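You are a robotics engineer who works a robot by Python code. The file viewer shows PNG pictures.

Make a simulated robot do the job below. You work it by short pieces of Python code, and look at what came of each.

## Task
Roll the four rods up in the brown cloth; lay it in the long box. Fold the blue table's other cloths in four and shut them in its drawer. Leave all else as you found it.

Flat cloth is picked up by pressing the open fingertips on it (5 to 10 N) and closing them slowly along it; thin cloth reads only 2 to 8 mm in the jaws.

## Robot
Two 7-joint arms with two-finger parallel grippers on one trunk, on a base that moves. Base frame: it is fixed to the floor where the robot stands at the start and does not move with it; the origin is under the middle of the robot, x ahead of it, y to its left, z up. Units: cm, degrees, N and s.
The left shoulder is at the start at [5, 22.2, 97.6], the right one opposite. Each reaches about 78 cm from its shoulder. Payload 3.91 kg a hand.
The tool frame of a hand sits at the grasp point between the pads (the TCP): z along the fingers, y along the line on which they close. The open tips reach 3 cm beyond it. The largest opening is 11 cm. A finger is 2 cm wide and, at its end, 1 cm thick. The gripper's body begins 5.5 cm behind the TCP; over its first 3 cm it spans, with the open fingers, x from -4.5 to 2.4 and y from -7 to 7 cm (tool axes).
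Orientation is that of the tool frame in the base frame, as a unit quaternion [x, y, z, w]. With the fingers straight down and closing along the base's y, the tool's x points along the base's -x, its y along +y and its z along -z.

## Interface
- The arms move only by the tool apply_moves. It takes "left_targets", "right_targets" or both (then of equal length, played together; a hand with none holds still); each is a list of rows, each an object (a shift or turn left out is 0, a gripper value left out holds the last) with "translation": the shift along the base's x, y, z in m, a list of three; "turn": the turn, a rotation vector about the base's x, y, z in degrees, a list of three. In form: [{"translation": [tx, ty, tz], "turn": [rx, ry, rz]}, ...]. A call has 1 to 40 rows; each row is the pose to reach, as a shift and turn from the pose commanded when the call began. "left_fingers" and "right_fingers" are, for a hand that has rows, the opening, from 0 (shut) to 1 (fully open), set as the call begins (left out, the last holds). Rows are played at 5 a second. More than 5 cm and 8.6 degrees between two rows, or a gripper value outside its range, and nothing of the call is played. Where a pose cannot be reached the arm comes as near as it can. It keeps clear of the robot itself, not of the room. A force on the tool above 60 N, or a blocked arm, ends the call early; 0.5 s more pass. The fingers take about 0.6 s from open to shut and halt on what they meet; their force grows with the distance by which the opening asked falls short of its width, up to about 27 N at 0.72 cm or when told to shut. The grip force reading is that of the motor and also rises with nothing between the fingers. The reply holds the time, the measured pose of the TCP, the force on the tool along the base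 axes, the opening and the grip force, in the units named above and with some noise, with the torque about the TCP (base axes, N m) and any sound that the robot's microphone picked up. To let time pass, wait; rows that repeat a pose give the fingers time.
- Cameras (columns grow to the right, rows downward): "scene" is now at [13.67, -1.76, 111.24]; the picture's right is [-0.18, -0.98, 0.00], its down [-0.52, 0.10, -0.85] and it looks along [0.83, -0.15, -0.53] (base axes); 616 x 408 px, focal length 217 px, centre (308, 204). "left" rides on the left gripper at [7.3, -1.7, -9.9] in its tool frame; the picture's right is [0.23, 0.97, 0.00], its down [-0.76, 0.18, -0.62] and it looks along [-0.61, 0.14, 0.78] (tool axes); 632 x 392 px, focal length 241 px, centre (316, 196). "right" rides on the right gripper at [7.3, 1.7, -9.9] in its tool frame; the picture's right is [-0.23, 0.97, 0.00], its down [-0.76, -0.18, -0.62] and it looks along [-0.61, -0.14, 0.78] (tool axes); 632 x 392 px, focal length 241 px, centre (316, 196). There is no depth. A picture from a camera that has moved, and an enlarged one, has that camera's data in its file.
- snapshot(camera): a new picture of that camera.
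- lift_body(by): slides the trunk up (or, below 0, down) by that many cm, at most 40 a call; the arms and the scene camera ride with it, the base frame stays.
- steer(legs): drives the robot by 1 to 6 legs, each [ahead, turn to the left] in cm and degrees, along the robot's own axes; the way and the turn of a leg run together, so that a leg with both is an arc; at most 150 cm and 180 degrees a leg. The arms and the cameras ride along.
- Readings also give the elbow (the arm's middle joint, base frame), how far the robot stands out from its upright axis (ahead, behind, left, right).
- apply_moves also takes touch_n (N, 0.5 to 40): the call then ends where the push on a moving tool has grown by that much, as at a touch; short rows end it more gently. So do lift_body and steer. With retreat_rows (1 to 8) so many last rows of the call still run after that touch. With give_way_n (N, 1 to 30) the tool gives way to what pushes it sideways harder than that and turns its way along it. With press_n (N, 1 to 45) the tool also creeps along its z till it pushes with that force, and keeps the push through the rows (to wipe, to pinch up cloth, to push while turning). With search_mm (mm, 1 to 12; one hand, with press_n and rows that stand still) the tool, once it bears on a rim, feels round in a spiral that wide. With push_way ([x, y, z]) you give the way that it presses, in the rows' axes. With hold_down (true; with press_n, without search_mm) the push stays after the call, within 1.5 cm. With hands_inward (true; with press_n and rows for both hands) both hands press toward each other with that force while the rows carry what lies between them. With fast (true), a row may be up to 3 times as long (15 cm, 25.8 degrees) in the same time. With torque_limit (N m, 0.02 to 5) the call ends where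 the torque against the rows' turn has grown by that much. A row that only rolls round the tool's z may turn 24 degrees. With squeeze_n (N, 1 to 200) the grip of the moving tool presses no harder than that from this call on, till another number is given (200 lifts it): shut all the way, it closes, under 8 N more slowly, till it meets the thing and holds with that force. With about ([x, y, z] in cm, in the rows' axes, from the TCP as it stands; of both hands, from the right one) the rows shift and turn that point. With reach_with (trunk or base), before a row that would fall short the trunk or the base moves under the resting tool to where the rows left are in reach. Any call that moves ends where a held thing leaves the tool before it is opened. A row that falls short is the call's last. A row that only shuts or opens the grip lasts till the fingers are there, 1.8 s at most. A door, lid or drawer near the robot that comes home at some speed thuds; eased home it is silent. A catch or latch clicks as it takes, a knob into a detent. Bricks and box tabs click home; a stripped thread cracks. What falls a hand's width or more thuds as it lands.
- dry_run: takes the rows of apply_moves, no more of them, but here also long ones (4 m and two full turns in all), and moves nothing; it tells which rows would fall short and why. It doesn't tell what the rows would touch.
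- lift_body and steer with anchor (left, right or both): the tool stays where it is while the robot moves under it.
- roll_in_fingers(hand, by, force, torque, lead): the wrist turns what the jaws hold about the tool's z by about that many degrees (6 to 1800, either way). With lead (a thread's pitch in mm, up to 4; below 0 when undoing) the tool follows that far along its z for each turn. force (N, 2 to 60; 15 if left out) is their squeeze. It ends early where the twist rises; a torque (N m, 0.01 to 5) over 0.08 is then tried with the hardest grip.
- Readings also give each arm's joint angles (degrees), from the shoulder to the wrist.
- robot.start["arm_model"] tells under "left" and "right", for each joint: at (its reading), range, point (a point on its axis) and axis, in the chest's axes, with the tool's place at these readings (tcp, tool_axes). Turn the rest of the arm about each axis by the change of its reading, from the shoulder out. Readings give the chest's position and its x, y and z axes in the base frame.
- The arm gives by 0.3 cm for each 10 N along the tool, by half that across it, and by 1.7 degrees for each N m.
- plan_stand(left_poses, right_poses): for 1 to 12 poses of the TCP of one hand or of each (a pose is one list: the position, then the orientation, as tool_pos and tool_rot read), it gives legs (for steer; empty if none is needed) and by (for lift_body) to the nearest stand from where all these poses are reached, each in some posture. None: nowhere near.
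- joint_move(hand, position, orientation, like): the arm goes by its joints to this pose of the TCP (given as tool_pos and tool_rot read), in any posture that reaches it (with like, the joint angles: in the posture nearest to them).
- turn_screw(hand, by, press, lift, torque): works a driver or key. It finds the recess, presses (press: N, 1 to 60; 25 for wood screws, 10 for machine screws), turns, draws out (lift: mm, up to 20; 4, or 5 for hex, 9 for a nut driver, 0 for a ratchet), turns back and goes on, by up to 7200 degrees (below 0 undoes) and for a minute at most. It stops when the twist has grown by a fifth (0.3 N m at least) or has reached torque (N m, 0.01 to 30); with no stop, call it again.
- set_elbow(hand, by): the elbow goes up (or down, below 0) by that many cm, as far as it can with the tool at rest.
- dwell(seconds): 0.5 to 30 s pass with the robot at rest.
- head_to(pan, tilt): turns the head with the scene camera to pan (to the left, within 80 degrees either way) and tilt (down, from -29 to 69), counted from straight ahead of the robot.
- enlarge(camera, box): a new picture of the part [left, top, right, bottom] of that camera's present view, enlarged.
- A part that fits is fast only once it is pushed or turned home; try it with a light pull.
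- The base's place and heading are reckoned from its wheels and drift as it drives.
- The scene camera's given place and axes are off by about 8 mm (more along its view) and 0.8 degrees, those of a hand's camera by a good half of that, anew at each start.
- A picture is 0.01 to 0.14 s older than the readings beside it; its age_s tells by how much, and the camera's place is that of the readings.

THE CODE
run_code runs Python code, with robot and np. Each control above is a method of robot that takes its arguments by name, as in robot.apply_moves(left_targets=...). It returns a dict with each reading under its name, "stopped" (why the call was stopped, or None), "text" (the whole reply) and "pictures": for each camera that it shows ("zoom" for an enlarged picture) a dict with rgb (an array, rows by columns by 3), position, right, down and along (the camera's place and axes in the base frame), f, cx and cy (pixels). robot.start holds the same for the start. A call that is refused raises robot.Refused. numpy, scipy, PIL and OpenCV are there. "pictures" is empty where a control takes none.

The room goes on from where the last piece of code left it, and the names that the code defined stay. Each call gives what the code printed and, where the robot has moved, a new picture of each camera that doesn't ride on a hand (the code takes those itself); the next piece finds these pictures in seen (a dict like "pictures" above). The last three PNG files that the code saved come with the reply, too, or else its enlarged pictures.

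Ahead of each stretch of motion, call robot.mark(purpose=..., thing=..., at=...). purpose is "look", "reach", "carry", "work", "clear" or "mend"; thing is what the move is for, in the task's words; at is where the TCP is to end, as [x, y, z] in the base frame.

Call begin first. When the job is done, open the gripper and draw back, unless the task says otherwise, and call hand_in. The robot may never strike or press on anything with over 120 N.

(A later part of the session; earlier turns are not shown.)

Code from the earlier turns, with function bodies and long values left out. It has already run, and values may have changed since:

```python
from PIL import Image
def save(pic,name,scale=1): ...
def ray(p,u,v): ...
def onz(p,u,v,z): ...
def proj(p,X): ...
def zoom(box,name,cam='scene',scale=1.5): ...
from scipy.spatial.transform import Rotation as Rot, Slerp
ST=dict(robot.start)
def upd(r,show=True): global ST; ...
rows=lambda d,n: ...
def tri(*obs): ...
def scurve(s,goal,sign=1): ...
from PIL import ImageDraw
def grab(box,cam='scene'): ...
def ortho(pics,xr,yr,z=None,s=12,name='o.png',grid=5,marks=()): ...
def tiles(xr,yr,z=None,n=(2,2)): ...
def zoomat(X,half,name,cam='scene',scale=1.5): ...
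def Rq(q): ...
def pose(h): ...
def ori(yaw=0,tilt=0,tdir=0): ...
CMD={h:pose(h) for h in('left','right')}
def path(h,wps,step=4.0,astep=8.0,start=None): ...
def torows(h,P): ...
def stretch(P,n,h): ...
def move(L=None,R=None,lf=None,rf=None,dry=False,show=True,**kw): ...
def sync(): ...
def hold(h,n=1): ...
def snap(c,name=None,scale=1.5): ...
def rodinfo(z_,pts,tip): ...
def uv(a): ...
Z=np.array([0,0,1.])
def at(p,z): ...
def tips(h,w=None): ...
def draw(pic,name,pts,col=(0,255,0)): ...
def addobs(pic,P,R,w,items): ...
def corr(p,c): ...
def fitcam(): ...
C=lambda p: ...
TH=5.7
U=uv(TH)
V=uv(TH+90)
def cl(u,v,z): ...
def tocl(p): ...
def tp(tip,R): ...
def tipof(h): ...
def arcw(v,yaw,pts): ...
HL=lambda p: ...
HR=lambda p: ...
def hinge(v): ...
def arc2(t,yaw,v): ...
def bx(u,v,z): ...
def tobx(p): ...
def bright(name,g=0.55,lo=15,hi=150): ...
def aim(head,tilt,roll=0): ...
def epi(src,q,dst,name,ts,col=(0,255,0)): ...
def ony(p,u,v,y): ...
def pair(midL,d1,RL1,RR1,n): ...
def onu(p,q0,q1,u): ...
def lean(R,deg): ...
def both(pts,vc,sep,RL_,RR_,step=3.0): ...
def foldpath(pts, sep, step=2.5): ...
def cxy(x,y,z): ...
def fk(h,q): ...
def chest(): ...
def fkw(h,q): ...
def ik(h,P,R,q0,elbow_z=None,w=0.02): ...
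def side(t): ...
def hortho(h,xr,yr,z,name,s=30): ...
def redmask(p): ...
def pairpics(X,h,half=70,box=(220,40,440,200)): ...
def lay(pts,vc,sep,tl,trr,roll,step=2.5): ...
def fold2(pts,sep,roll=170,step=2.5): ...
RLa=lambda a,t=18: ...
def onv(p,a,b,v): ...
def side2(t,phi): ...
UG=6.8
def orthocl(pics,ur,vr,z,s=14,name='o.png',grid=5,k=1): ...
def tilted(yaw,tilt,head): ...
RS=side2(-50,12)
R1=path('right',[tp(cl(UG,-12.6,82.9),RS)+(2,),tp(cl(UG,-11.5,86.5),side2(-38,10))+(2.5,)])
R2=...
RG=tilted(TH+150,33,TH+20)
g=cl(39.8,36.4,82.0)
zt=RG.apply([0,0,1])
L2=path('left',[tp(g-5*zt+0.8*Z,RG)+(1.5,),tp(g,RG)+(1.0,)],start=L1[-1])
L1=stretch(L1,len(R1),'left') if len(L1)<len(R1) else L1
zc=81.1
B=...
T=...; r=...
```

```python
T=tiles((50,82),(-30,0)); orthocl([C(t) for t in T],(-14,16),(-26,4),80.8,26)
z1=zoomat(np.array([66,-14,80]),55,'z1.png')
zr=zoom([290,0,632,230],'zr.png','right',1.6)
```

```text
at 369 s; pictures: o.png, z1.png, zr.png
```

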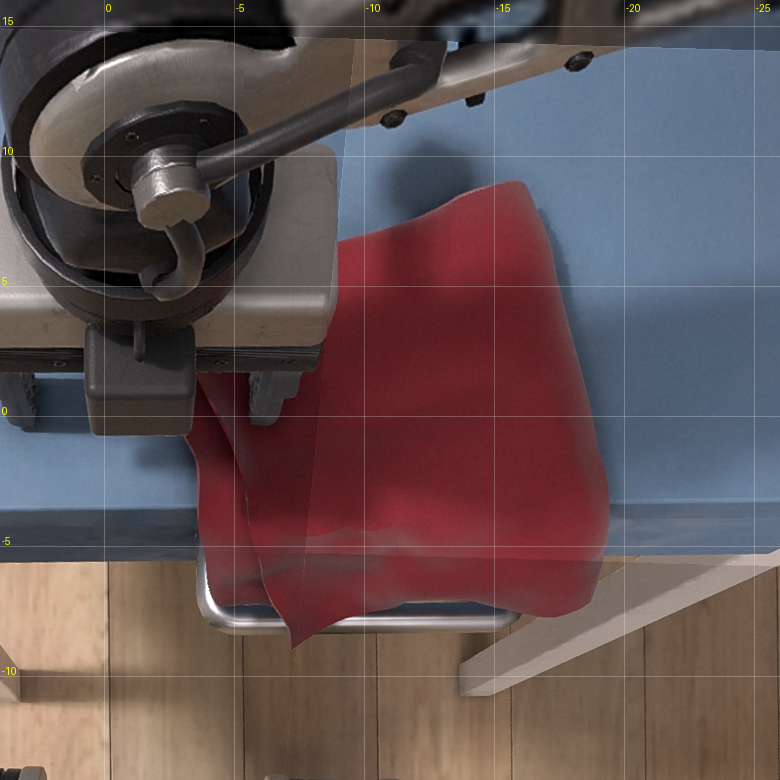

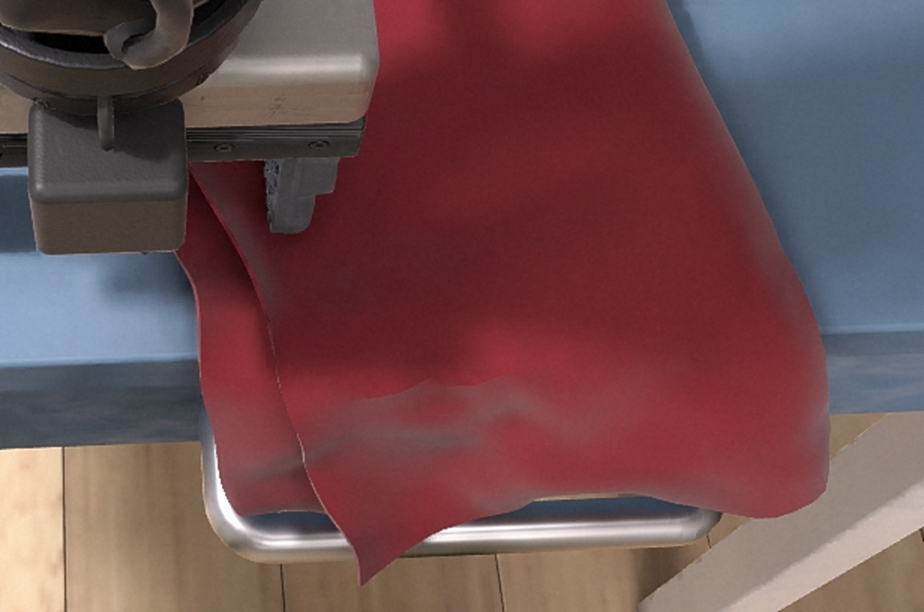

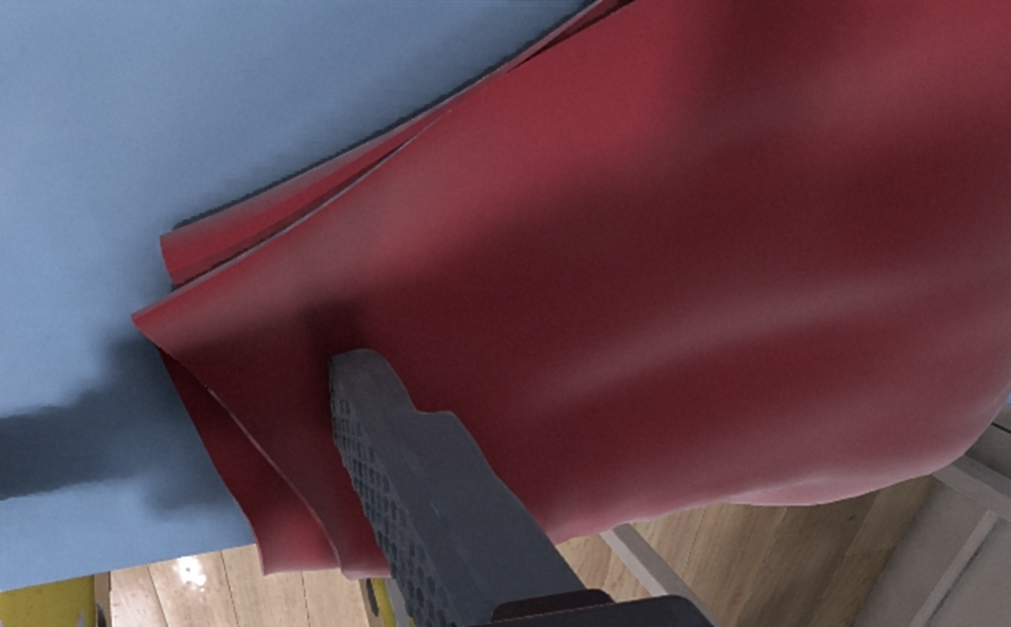

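```python
sync(); t0=tipof('right'); R0=CMD['right'][1]
B=hold('right',2)+path('right',[tp(t0+9.5*U+1.0*V,R0)+(1.2,)])
robot.mark(purpose='mend',thing='red cloth',at=[float(x) for x in B[-1][0]])
r=move(None,B,press_n=7)
print(tocl(tipof('right')),ST['right_joint angles'])
pr=snap('right','r.png',1.5)
T=tiles((52,88),(-30,10)); orthocl([C(t) for t in T],(-12,22),(-26,12),80.8,22)
```

```text
t=371.2 stop=None
 L [100.67, 36.34, 84.7] q[0.938, -0.201, 0.223, -0.173] F[-0.2, 0.5, 3.7] w6.04 g0.1
 R [76.19, -2.53, 83.42] q[0.999, 0.051, -0.002, 0.001] F[0.3, 0.6, 6.9] w8.24 g0.1
  >> right joints allow a turn about the tool's z of: [120.0, -250.0] | stops so far: 1
[10.03 -0.44 80.42] [75.0, 9.4, -102.0, 90.6, -105.1, 76.3, 82.5]
at 371 s; pictures: scene, r.png, o.png
```

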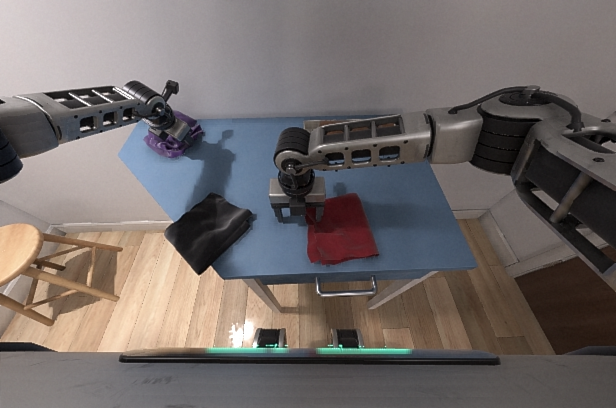

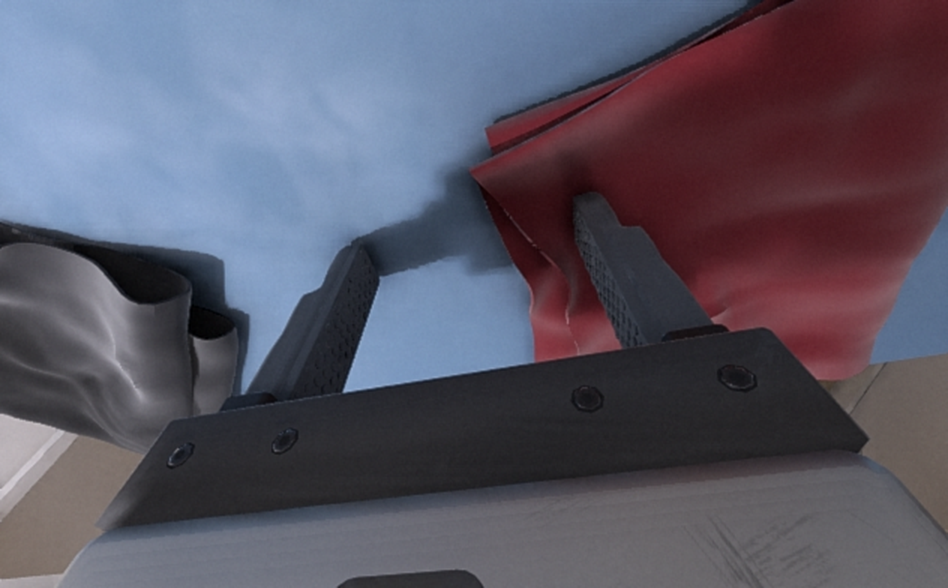

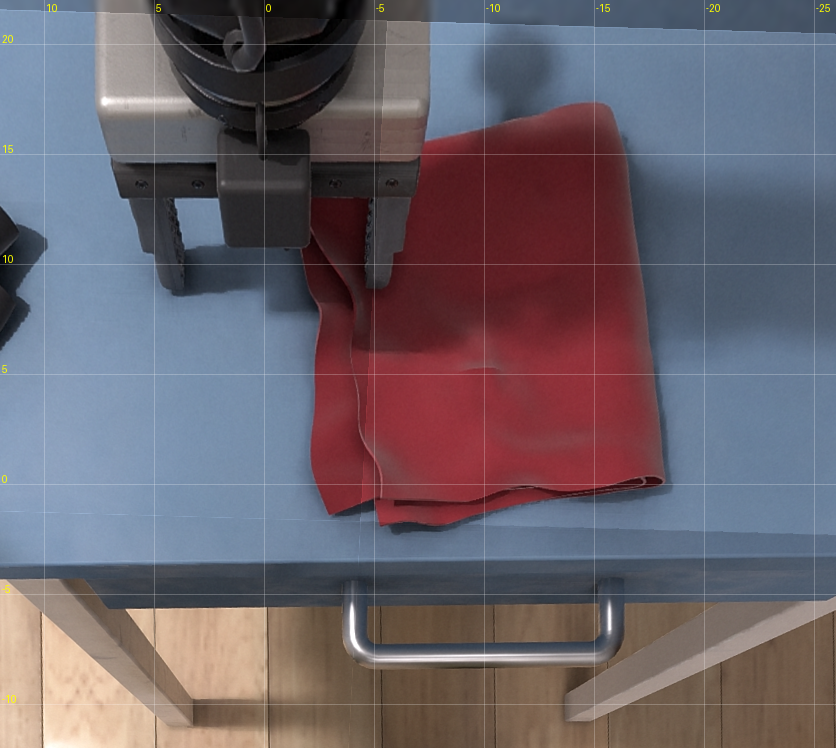

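```python
sync(); t0=tipof('right'); R0=CMD['right'][1]
pc=(7.75,-9.65); yS=TH-128.5
A=path('right',[tp(t0+3.0*Z,R0)+(3,),tp(cl(*pc,83.6),ori(yS))+(3,),tp(cl(*pc,80.55),ori(yS))+(1.6,)],astep=8.4)
B=hold('right',0)+[A[-1]]*2+path('right',[tp(cl(8,-5,80.55),ori(yS-60))+(2,),tp(cl(5.5,-2,80.55),ori(yS-96.5))+(2,),tp(cl(0.9,-1.3,80.55),ori(yS-96.5))+(1.5,)],start=A[-1])
if 'every row' in move(None,A+B,dry=True):
    robot.mark(purpose='mend',thing='red cloth',at=[float(x) for x in A[-1][0]])
    r=move(hold('left',1),A[:1],lf=0.0,show=False)
    r=move(None,A[1:],rf=0.6)
    pr=snap('right','r0.png',1.2)
    robot.mark(purpose='carry',thing='red cloth',at=[float(x) for x in B[-1][0]])
    r=move(None,B,press_n=7)
    print(tocl(tipof('right')),ST['right_joint angles'])
    pr=snap('right','r.png',1.2)
    T=tiles((52,85),(-20,30)); orthocl([C(t) for t in T],(-12,20),(-16,34),81,18)
```

```text
dry 29 rows: every row is in reach
t=374.9 stop=None
 L [100.69, 36.36, 84.55] q[0.938, -0.201, 0.223, -0.173] F[0.8, 1.0, 0.8] w0.32 g5.9
 R [75.03, -11.92, 83.42] q[0.878, 0.478, -0.002, -0.005] F[0.9, 0.5, 5.4] w6.64 g0.2
  >> right joints allow a turn about the tool's z of: [170.0, -200.0] | stops so far: 1
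t=379.1 stop=None
 L [100.7, 36.37, 84.55] q[0.938, -0.201, 0.223, -0.173] F[0.8, 1.2, 1.1] w0.32 g5.7
 R [67.45, -4.3, 83.39] q[0.941, -0.337, 0.002, -0.005] F[3.0, 1.9, 8.2] w6.64 g0.0
  >> right joints allow a turn about the tool's z of: [60.0, -320.0] | stops so far: 1
[ 1.2  -1.3  80.39] [64.1, 14.4, -96.6, 110.2, -118.5, 86.6, 141.2]
at 379 s; pictures: scene, r0.png, r.png, o.png
```

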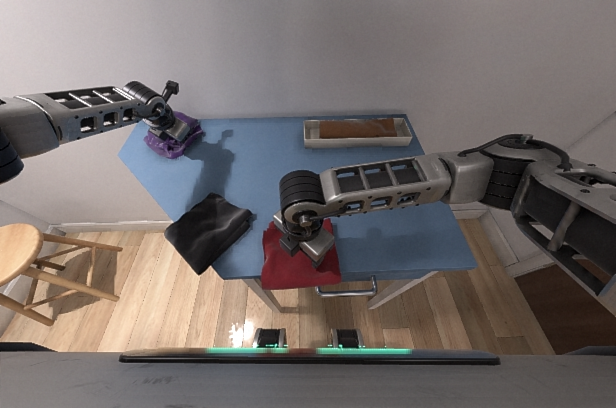

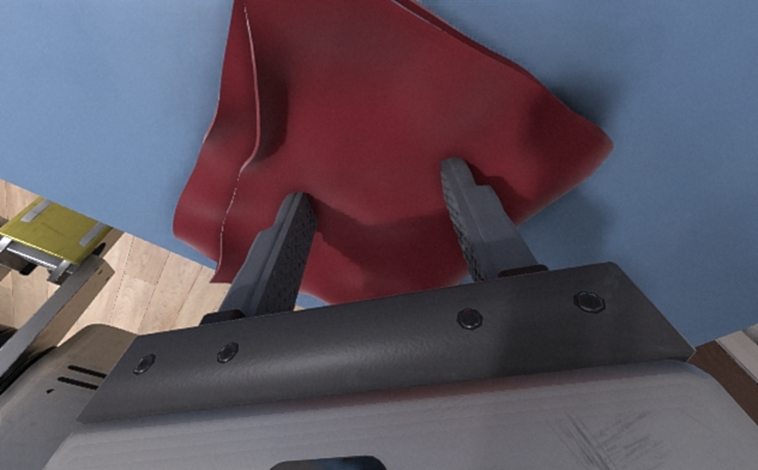

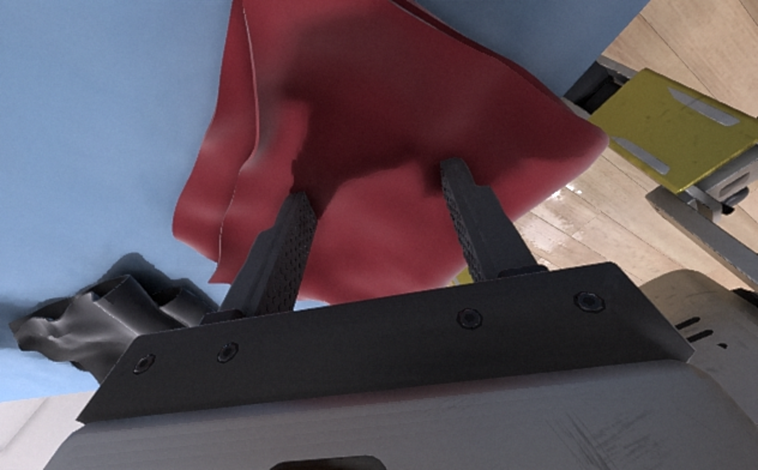

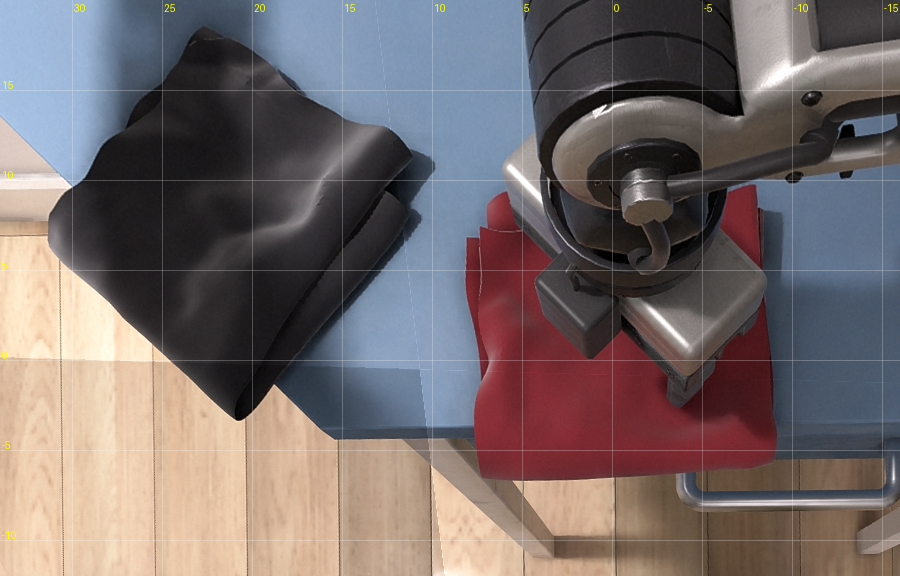

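```python
pl=snap('left','l.png',1.5)
zl=zoom([240,60,420,240],'zl.png','left',1.5)
zp2=zoom([132,100,212,165],'zp2.png')
print(r['text'])
```

```text
t: 379.1
left_tool_pos: [100.7, 36.37, 84.55]
left_tool_rot: [0.938, -0.201, 0.223, -0.173]
left_force: [0.8, 1.2, 1.1]
left_wrist_torque: [-0.2, 0.04, -0.03]
left_width: 0.32
left_grip_force: 5.7
left_joint angles: [76.0, 37.6, -101.9, 48.5, -110.8, 42.0, -1.3]
left_elbow: [64.8, 33.3, 111.5]
right_tool_pos: [67.45, -4.3, 83.39]
right_tool_rot: [0.941, -0.337, 0.002, -0.005]
right_force: [3.0, 1.9, 8.2]
right_wrist_torque: [-0.17, 0.33, -0.03]
right_width: 6.64
right_grip_force: 0.0
right_joint angles: [64.1, 14.4, -96.6, 110.2, -118.5, 86.6, 141.2]
right_elbow: [71.5, -32.9, 104.8]
right joints allow a turn about the tool's z of: [60.0, -320.0]
trunk travel left (down, up): [-42.0, 6.2]
robot x, y, heading: [38.51, -7.3, 3.9]
stands out: [68.0, 29.0, 45.0, 33.0]
chest position: [38.44, -7.35, 117.86]
chest axes: [[0.9978, 0.0657, 0.0002], [-0.0657, 0.9978, 0.0001], [-0.0002, -0.0001, 1.0]]
head pan, tilt: [0.0, 56.0]
stops so far: 1
at 379 s; pictures: l.png, zl.png, zp2.png
```

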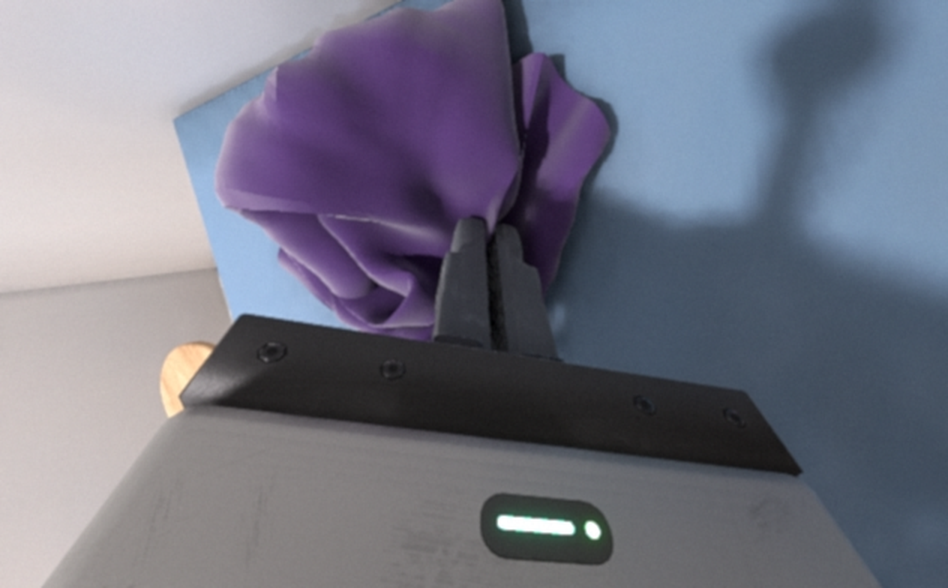

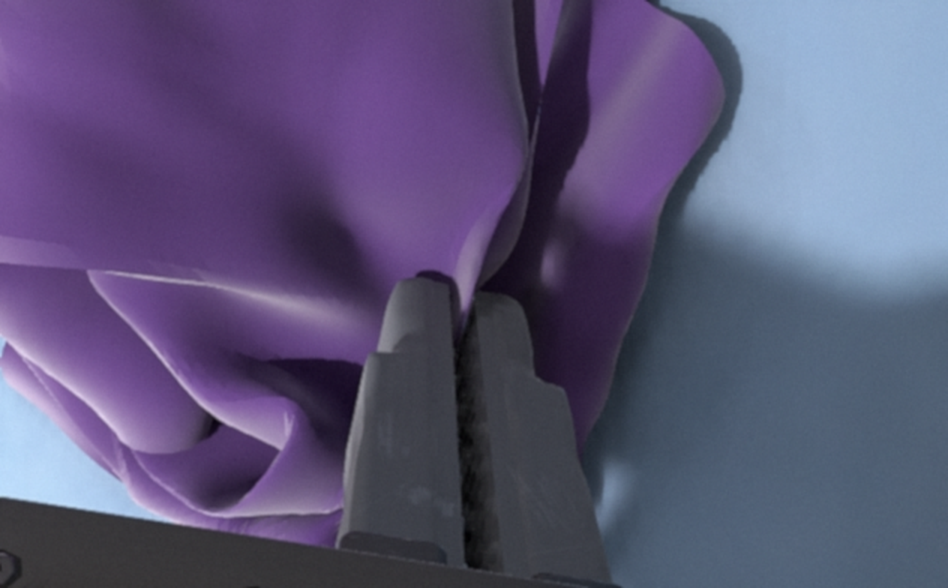

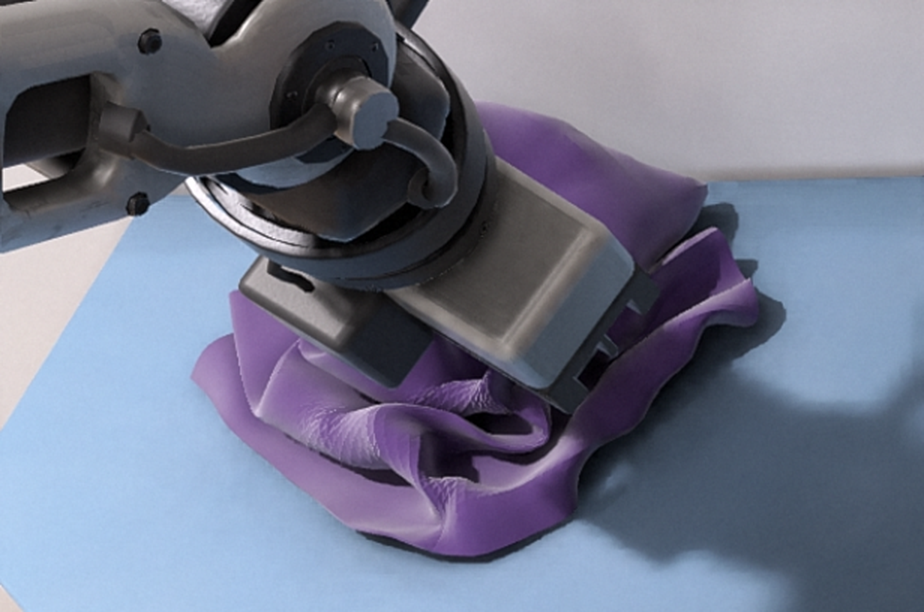

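```python
sync(); t0=tipof('right'); R0=CMD['right'][1]; RG=CMD['left'][1]
RH=tilted(TH+120,18,-15)
LA=hold('left',1)+path('left',[tp(cl(39,36,87),RG)+(2.5,),tp(cl(36,33,98),tilted(TH+145,30,15))+(3.5,),tp(cl(30,24,110),tilted(TH+135,26,5))+(3.5,),tp(cl(22,11,116),tilted(TH+126,21,-8))+(3.5,),tp(cl(17,2,117),RH)+(2.5,)])
RW=aim(85,85)
RA=path('right',[tp(t0+4*Z,R0)+(2,),tp(cl(5,-10,89),tilted(TH-190,15,85))+(4,),tp(cl(10,-20,93),tilted(TH-140,50,85))+(4,),tp(cl(14,-22,96),RW)+(4,)],astep=8.4)
print(len(LA),len(RA))
if 'every row' in move(LA,RA,dry=True):
    robot.mark(purpose='work',thing='purple cloth',at=[float(x) for x in LA[-1][0]])
    r=move(LA,RA,lf=0.0,rf=0.5)
    print(ST['right_joint angles'],ST['left_joint angles'])
    pr=snap('right','r.png',1.5); ps=snap('scene','s.png',2)
```

```text
23 22
dry 23 rows: every row is in reach
t=384.2 stop=None
 L [81.88, 0.76, 119.81] q[0.879, -0.451, 0.152, -0.034] F[0.4, 1.6, 0.2] w0.32 g5.7
 R [81.93, -26.65, 96.07] q[0.543, 0.498, 0.498, -0.456] F[-0.8, -0.2, 0.4] w5.6 g0.0
  >> left joints allow a turn about the tool's z of: [180.0, -160.0] | right joints allow a turn about the tool's z of: [310.0, -90.0] | stops so far: 1
[38.9, 68.0, -63.0, 91.2, -12.0, 59.3, -111.1] [117.6, 26.2, -85.7, 97.2, -77.7, 92.3, 14.9]
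at 385 s; pictures: scene, r.png, s.png
```

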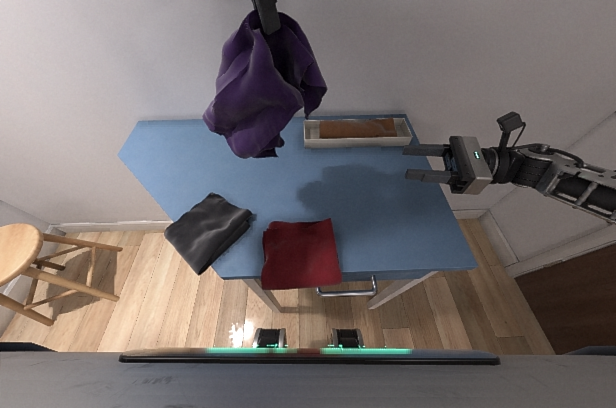

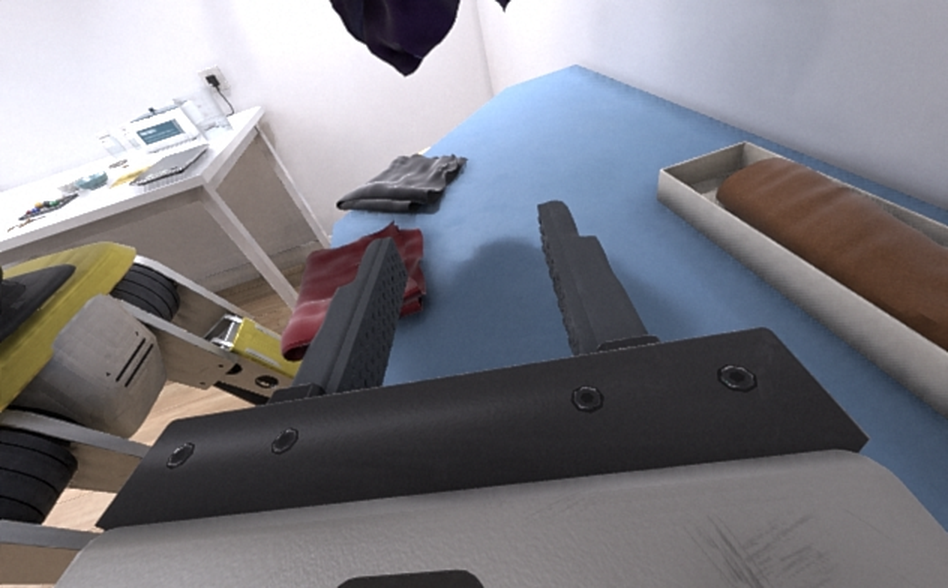

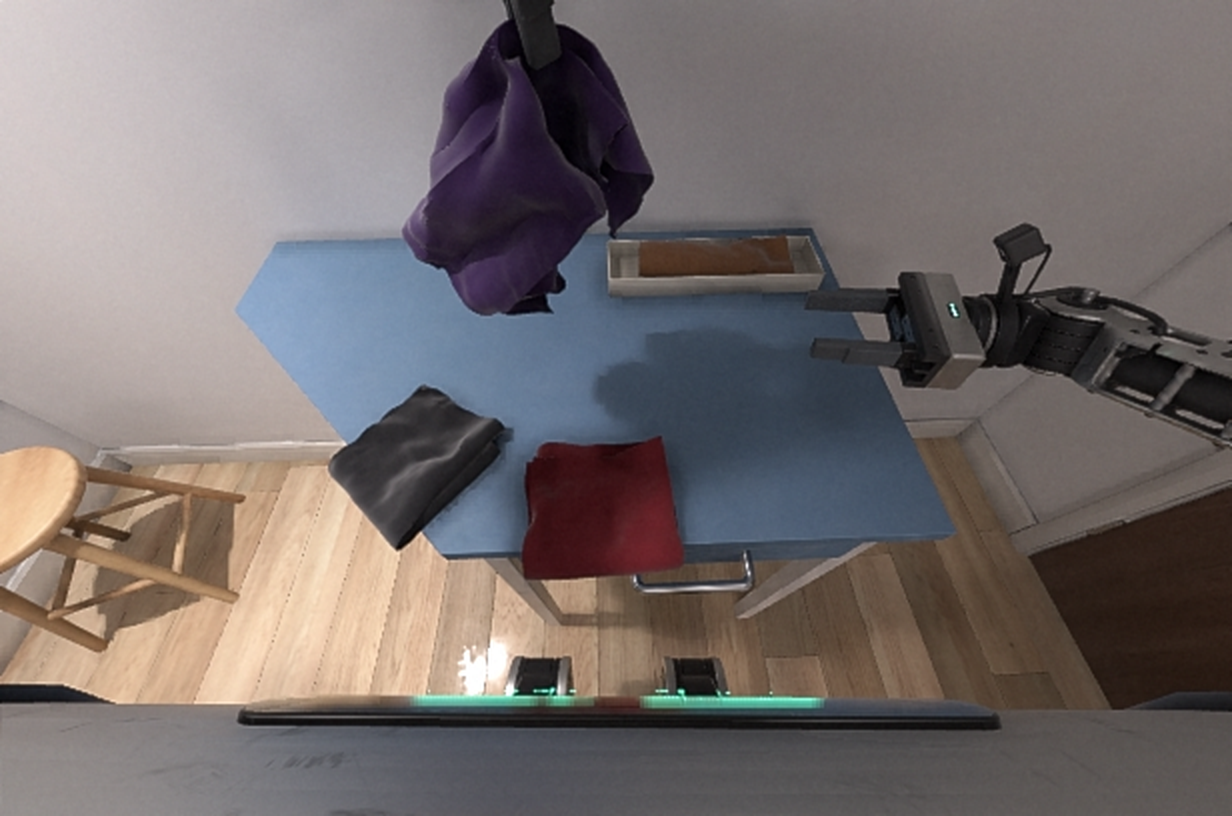

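```python
import time
def gam(name,g=0.55):
    im=np.asarray(Image.open(name)).astype(float)/255; Image.fromarray((im**g*255).astype(np.uint8)).save(name)
za=zoom([170,0,370,170],'za.png','scene',1.9); gam('za.png')
zr=zoom([190,0,370,70],'zr.png','right',1.7); gam('zr.png',0.45)
pl=snap('left','l.png',1.6); gam('l.png',0.7)
```

```text
at 388 s; pictures: za.png, zr.png, l.png
```

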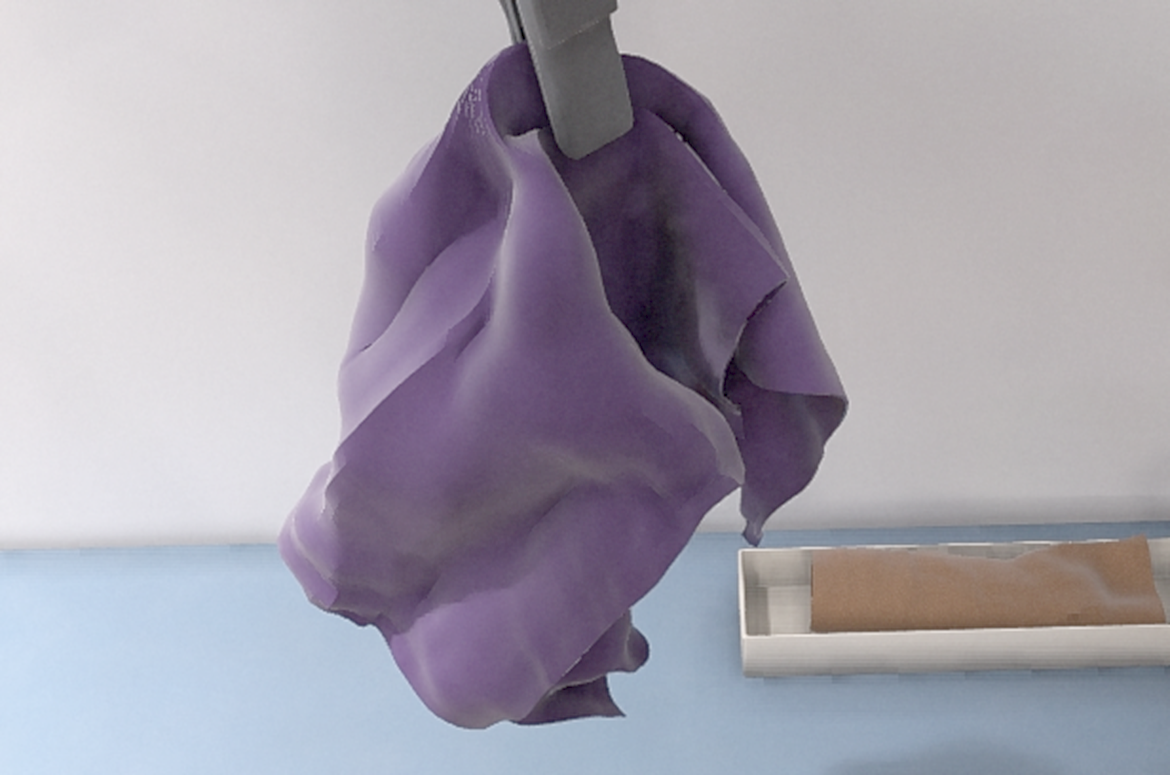

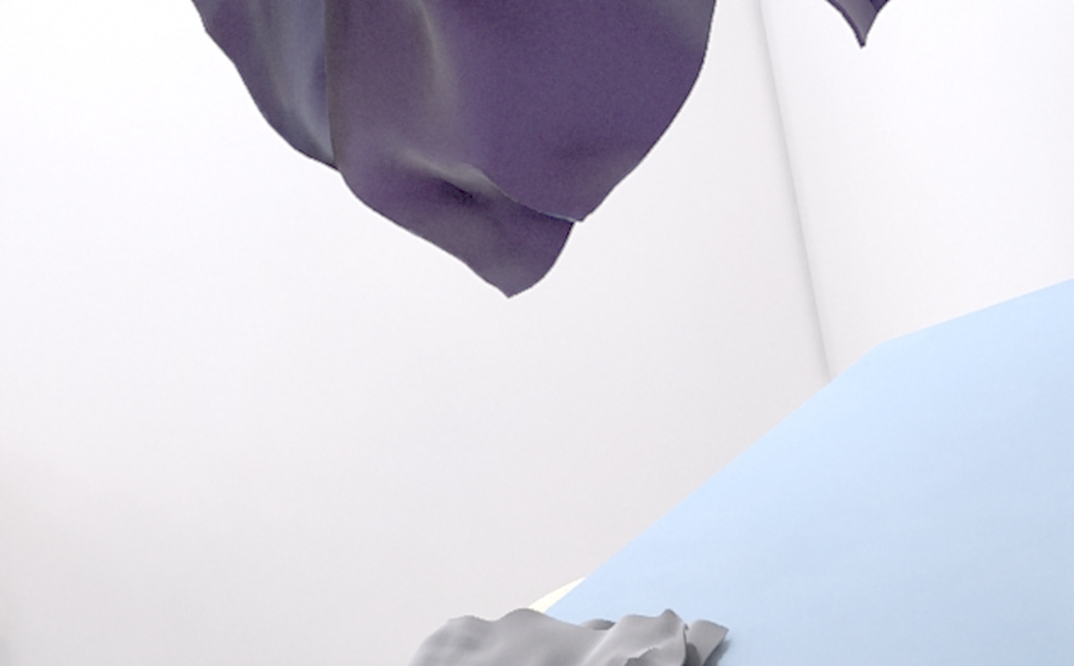

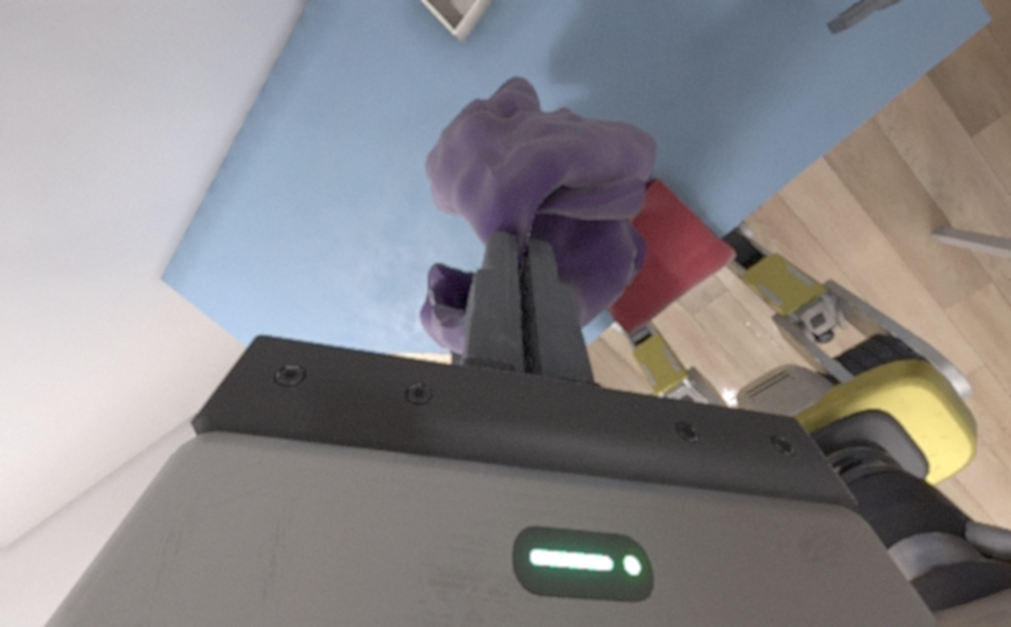

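```python
ZA=C(za); ZR=HR(zr)
for nm,a_,b_ in [('A',(755,543),(863,47)),('B',(624,715),(510,297)),('Bfold',(645,660),(583,220)),('Bedge',(608,680),(560,255)),('Bedge2',(520,722),(400,225))]:
    X,e=tri((ZA,*a_),(ZR,*b_)); print(nm,X,tocl(X),e)
zb=zoom([235,125,305,171],'zb.png','scene',1.6); gam('zb.png',0.5)
zc_=zoom([285,70,345,130],'zc.png','scene',1.6); gam('zc.png',0.5)
```

```text
A [ 87.76  -3.7  100.55] [ 21.44  -2.74 100.55] 0.03
B [79.98  1.3  97.49] [14.2   3.   97.49] 0.03
Bfold [82.05  0.56 98.64] [16.18  2.06 98.64] 0.02
Bedge [81.36  2.11 97.95] [15.65  3.67 97.95] 0.1
Bedge2 [77.75  4.97 98.93] [12.34  6.88 98.93] 0.05
at 388 s; pictures: zb.png, zc.png
```

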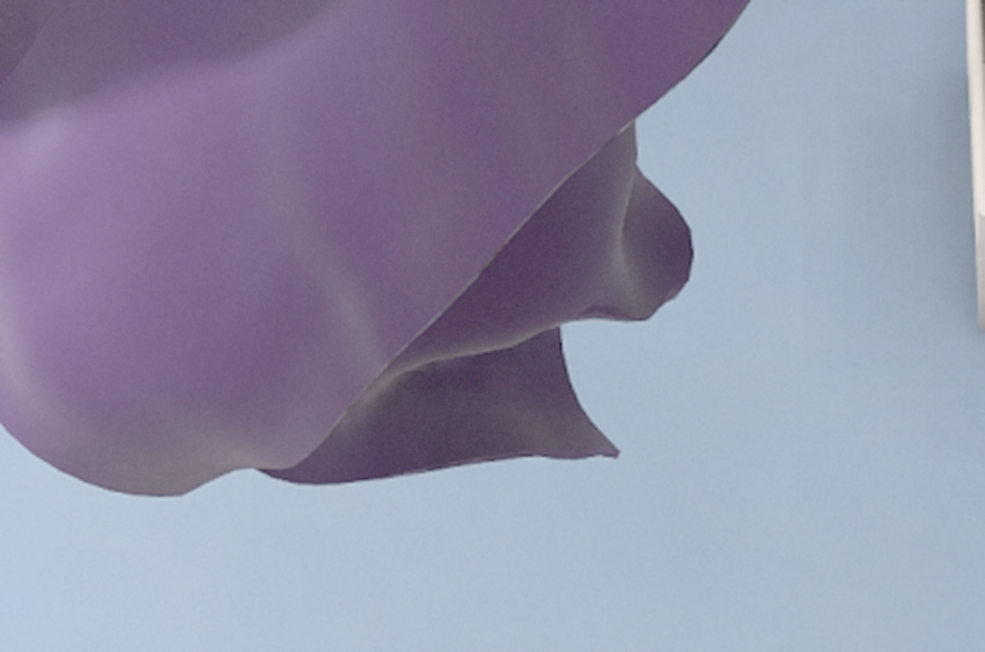

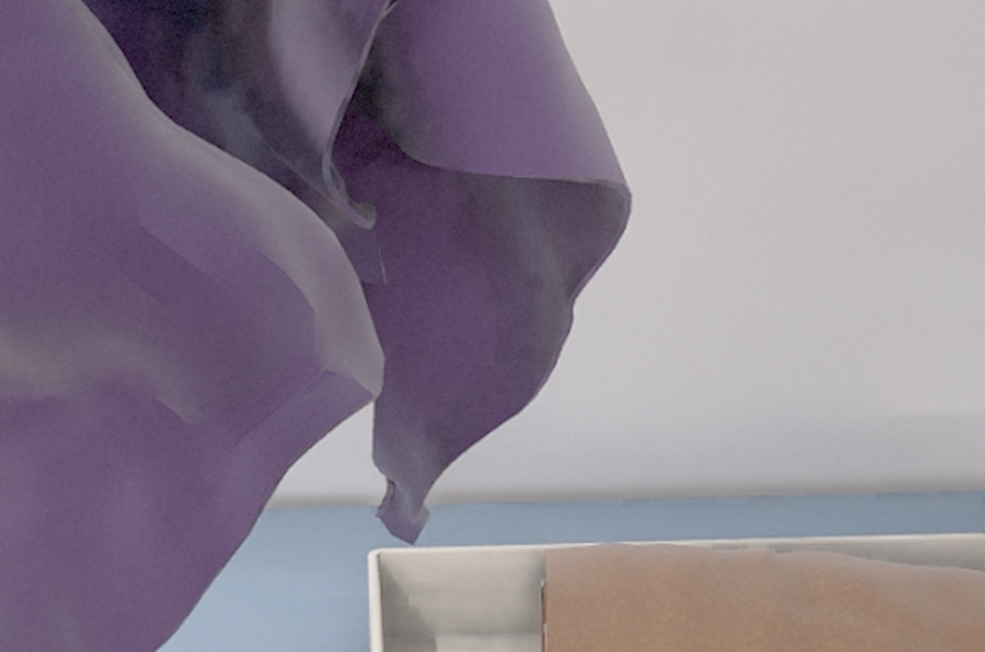

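```python
sync()
Bc=np.array([79.98,1.3,97.49])
RB_=aim(84,92,90); d=RB_.apply([0,0,1]); print(d,RB_.apply([1,0,0]))
RA=path('right',[tp(Bc-4.5*d+[-0.3,0,0.2],RB_)+(3,)],astep=8.4)
if 'every row' in move(None,RA,dry=True):
    robot.mark(purpose='reach',thing='purple cloth',at=[float(x) for x in RA[-1][0]])
    r=move(None,RA,rf=0.3)
    print(ST['right_joint angles'])
    pr=snap('right','r.png',1.5); gam('r.png',0.55)
    zb=zoom([235,120,325,180],'zb.png','scene',1.6); gam('zb.png',0.5)
```

```text
[0.10446479 0.99391606 0.0348995 ] [ 9.94521895e-01 -1.04528463e-01  2.84494650e-16]
dry 11 rows: every row is in reach
t=390.7 stop=None
 L [81.92, 0.8, 119.79] q[0.879, -0.451, 0.153, -0.033] F[0.3, 1.1, 0.1] w0.32 g5.4
 R [78.84, -6.02, 97.37] q[-0.695, 0.038, -0.034, 0.717] F[-0.8, -0.3, 0.4] w3.32 g0.1
  >> right joints allow a turn about the tool's z of: [260.0, -190.0] | stops so far: 1
[50.6, 48.2, -82.1, 105.8, 3.9, 25.7, -37.1]
at 391 s; pictures: scene, r.png, zb.png
```

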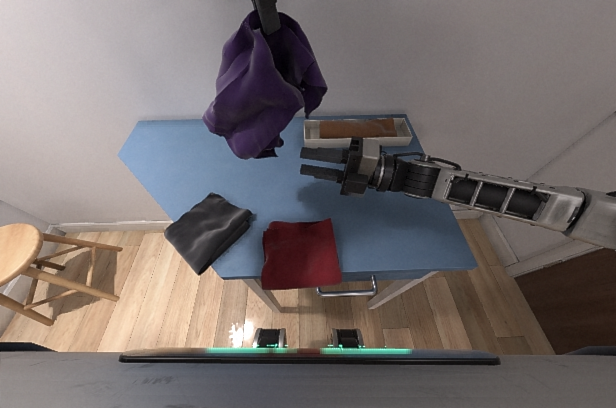

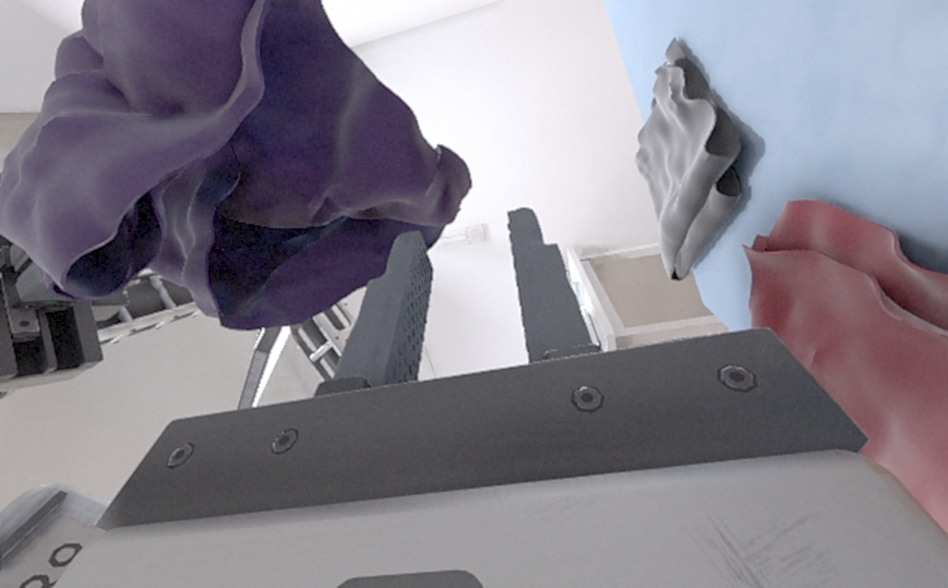

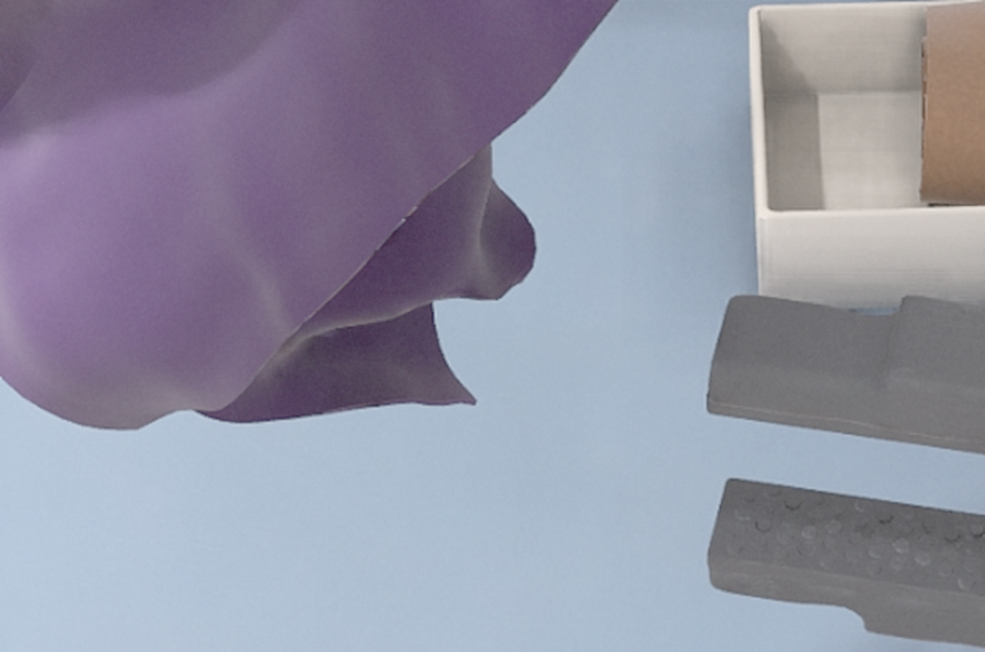

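```python
zr=zoom([215,70,355,175],'zr.png','right',2.0); gam('zr.png',0.42)
ZR=HR(zr); ZB=C(zb)
I=Image.open('zr.png').convert('RGB'); D=ImageDraw.Draw(I)
for nm,X in [('B',Bc),('fold',[82.05,0.56,98.64]),('e1',[81.36,2.11,97.95]),('e2',[77.75,4.97,98.93])]:
    u_,v_=proj(ZR,np.array(X)); D.ellipse([u_-4,v_-4,u_+4,v_+4],outline=(0,255,0)); D.text((u_+6,v_),nm,fill=(0,200,0))
for nm,q,col in [('B',(476,403),(255,0,0)),('p1',(497,298),(255,128,0)),('p2',(310,338),(0,0,255)),('p3',(433,303),(0,160,160))]:
    o,dd_=ray(ZB,*q); pts=[proj(ZR,o+dd_*(z_-o[2])/dd_[2]) for z_ in np.arange(95,102.1,1)]
    D.line([tuple(p_) for p_ in pts],fill=col)
    for z_,p_ in zip(np.arange(95,102.1,1),pts): D.text(tuple(p_),f'{z_:.0f}',fill=col)
I.save('zr2.png')
```

```text
at 391 s; pictures: zr.png, zr2.png
```

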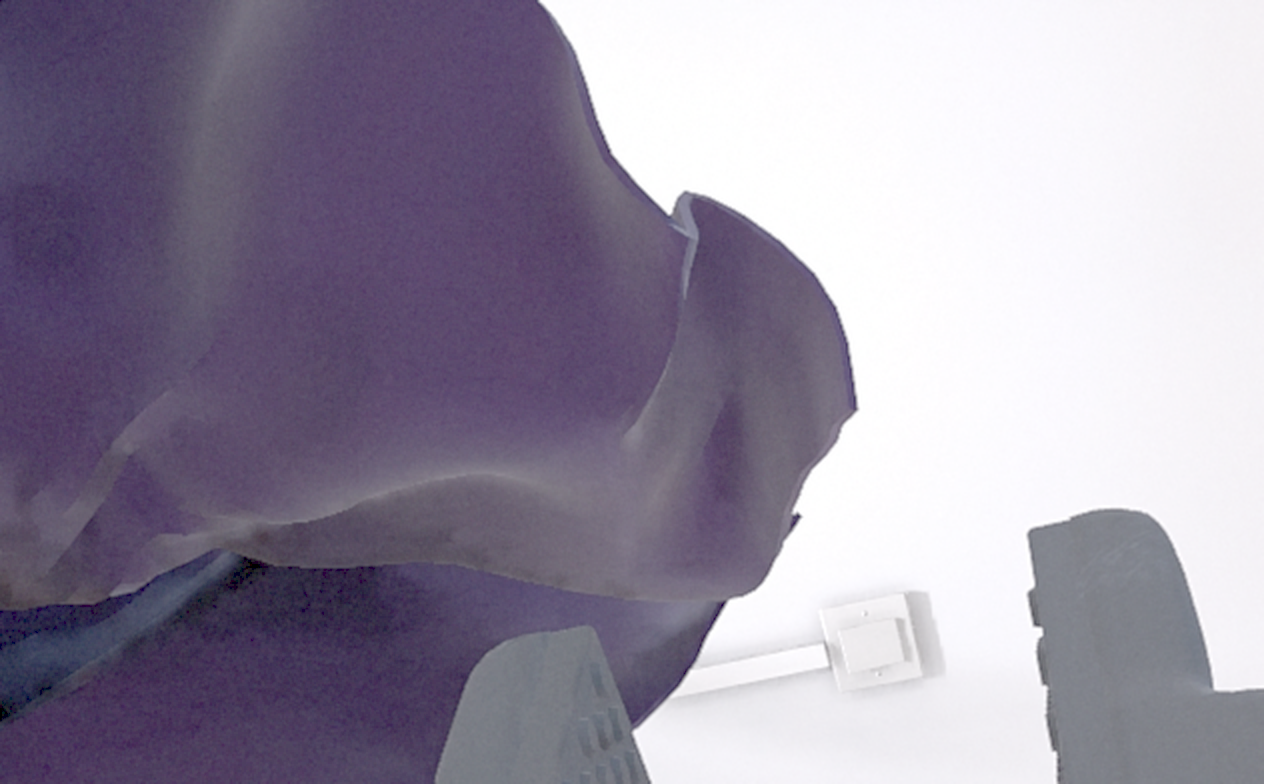

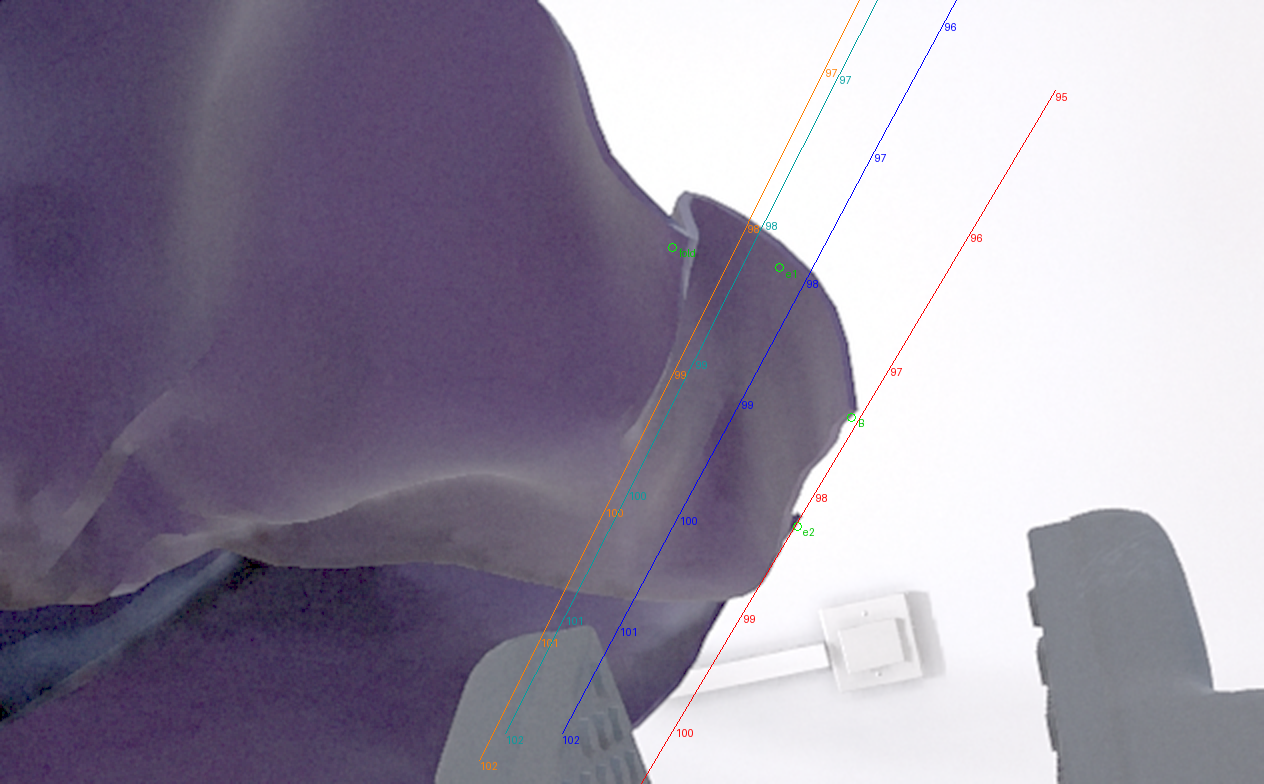

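```python
sync()
G=np.array([79.7,3.35,97.9])
RA=path('right',[tp(G-2.5*d,RB_)+(2.2,),tp(G,RB_)+(1.3,)])
robot.mark(purpose='reach',thing='purple cloth',at=[float(x) for x in RA[-1][0]])
r=move(None,RA,rf=0.24,show=False)
zr=zoom([240,90,380,195],'zr0.png','right',1.3); gam('zr0.png',0.45)
r=move(None,hold('right',1),rf=0.0)
zr=zoom([240,90,380,195],'zr.png','right',1.3); gam('zr.png',0.45)
zb=zoom([235,120,325,180],'zb.png','scene',1.4); gam('zb.png',0.5)
```

```text
t=392.9 stop=None
 L [81.92, 0.81, 119.79] q[0.879, -0.451, 0.153, -0.033] F[-0.1, 0.6, 0.5] w0.32 g5.4
 R [79.39, 0.37, 97.81] q[-0.693, 0.034, -0.043, 0.719] F[0.4, -0.4, -0.3] w0.0 g20.1
  >> right joints allow a turn about the tool's z of: [260.0, -190.0] | stops so far: 1
at 394 s; pictures: scene, zr0.png, zr.png, zb.png
```

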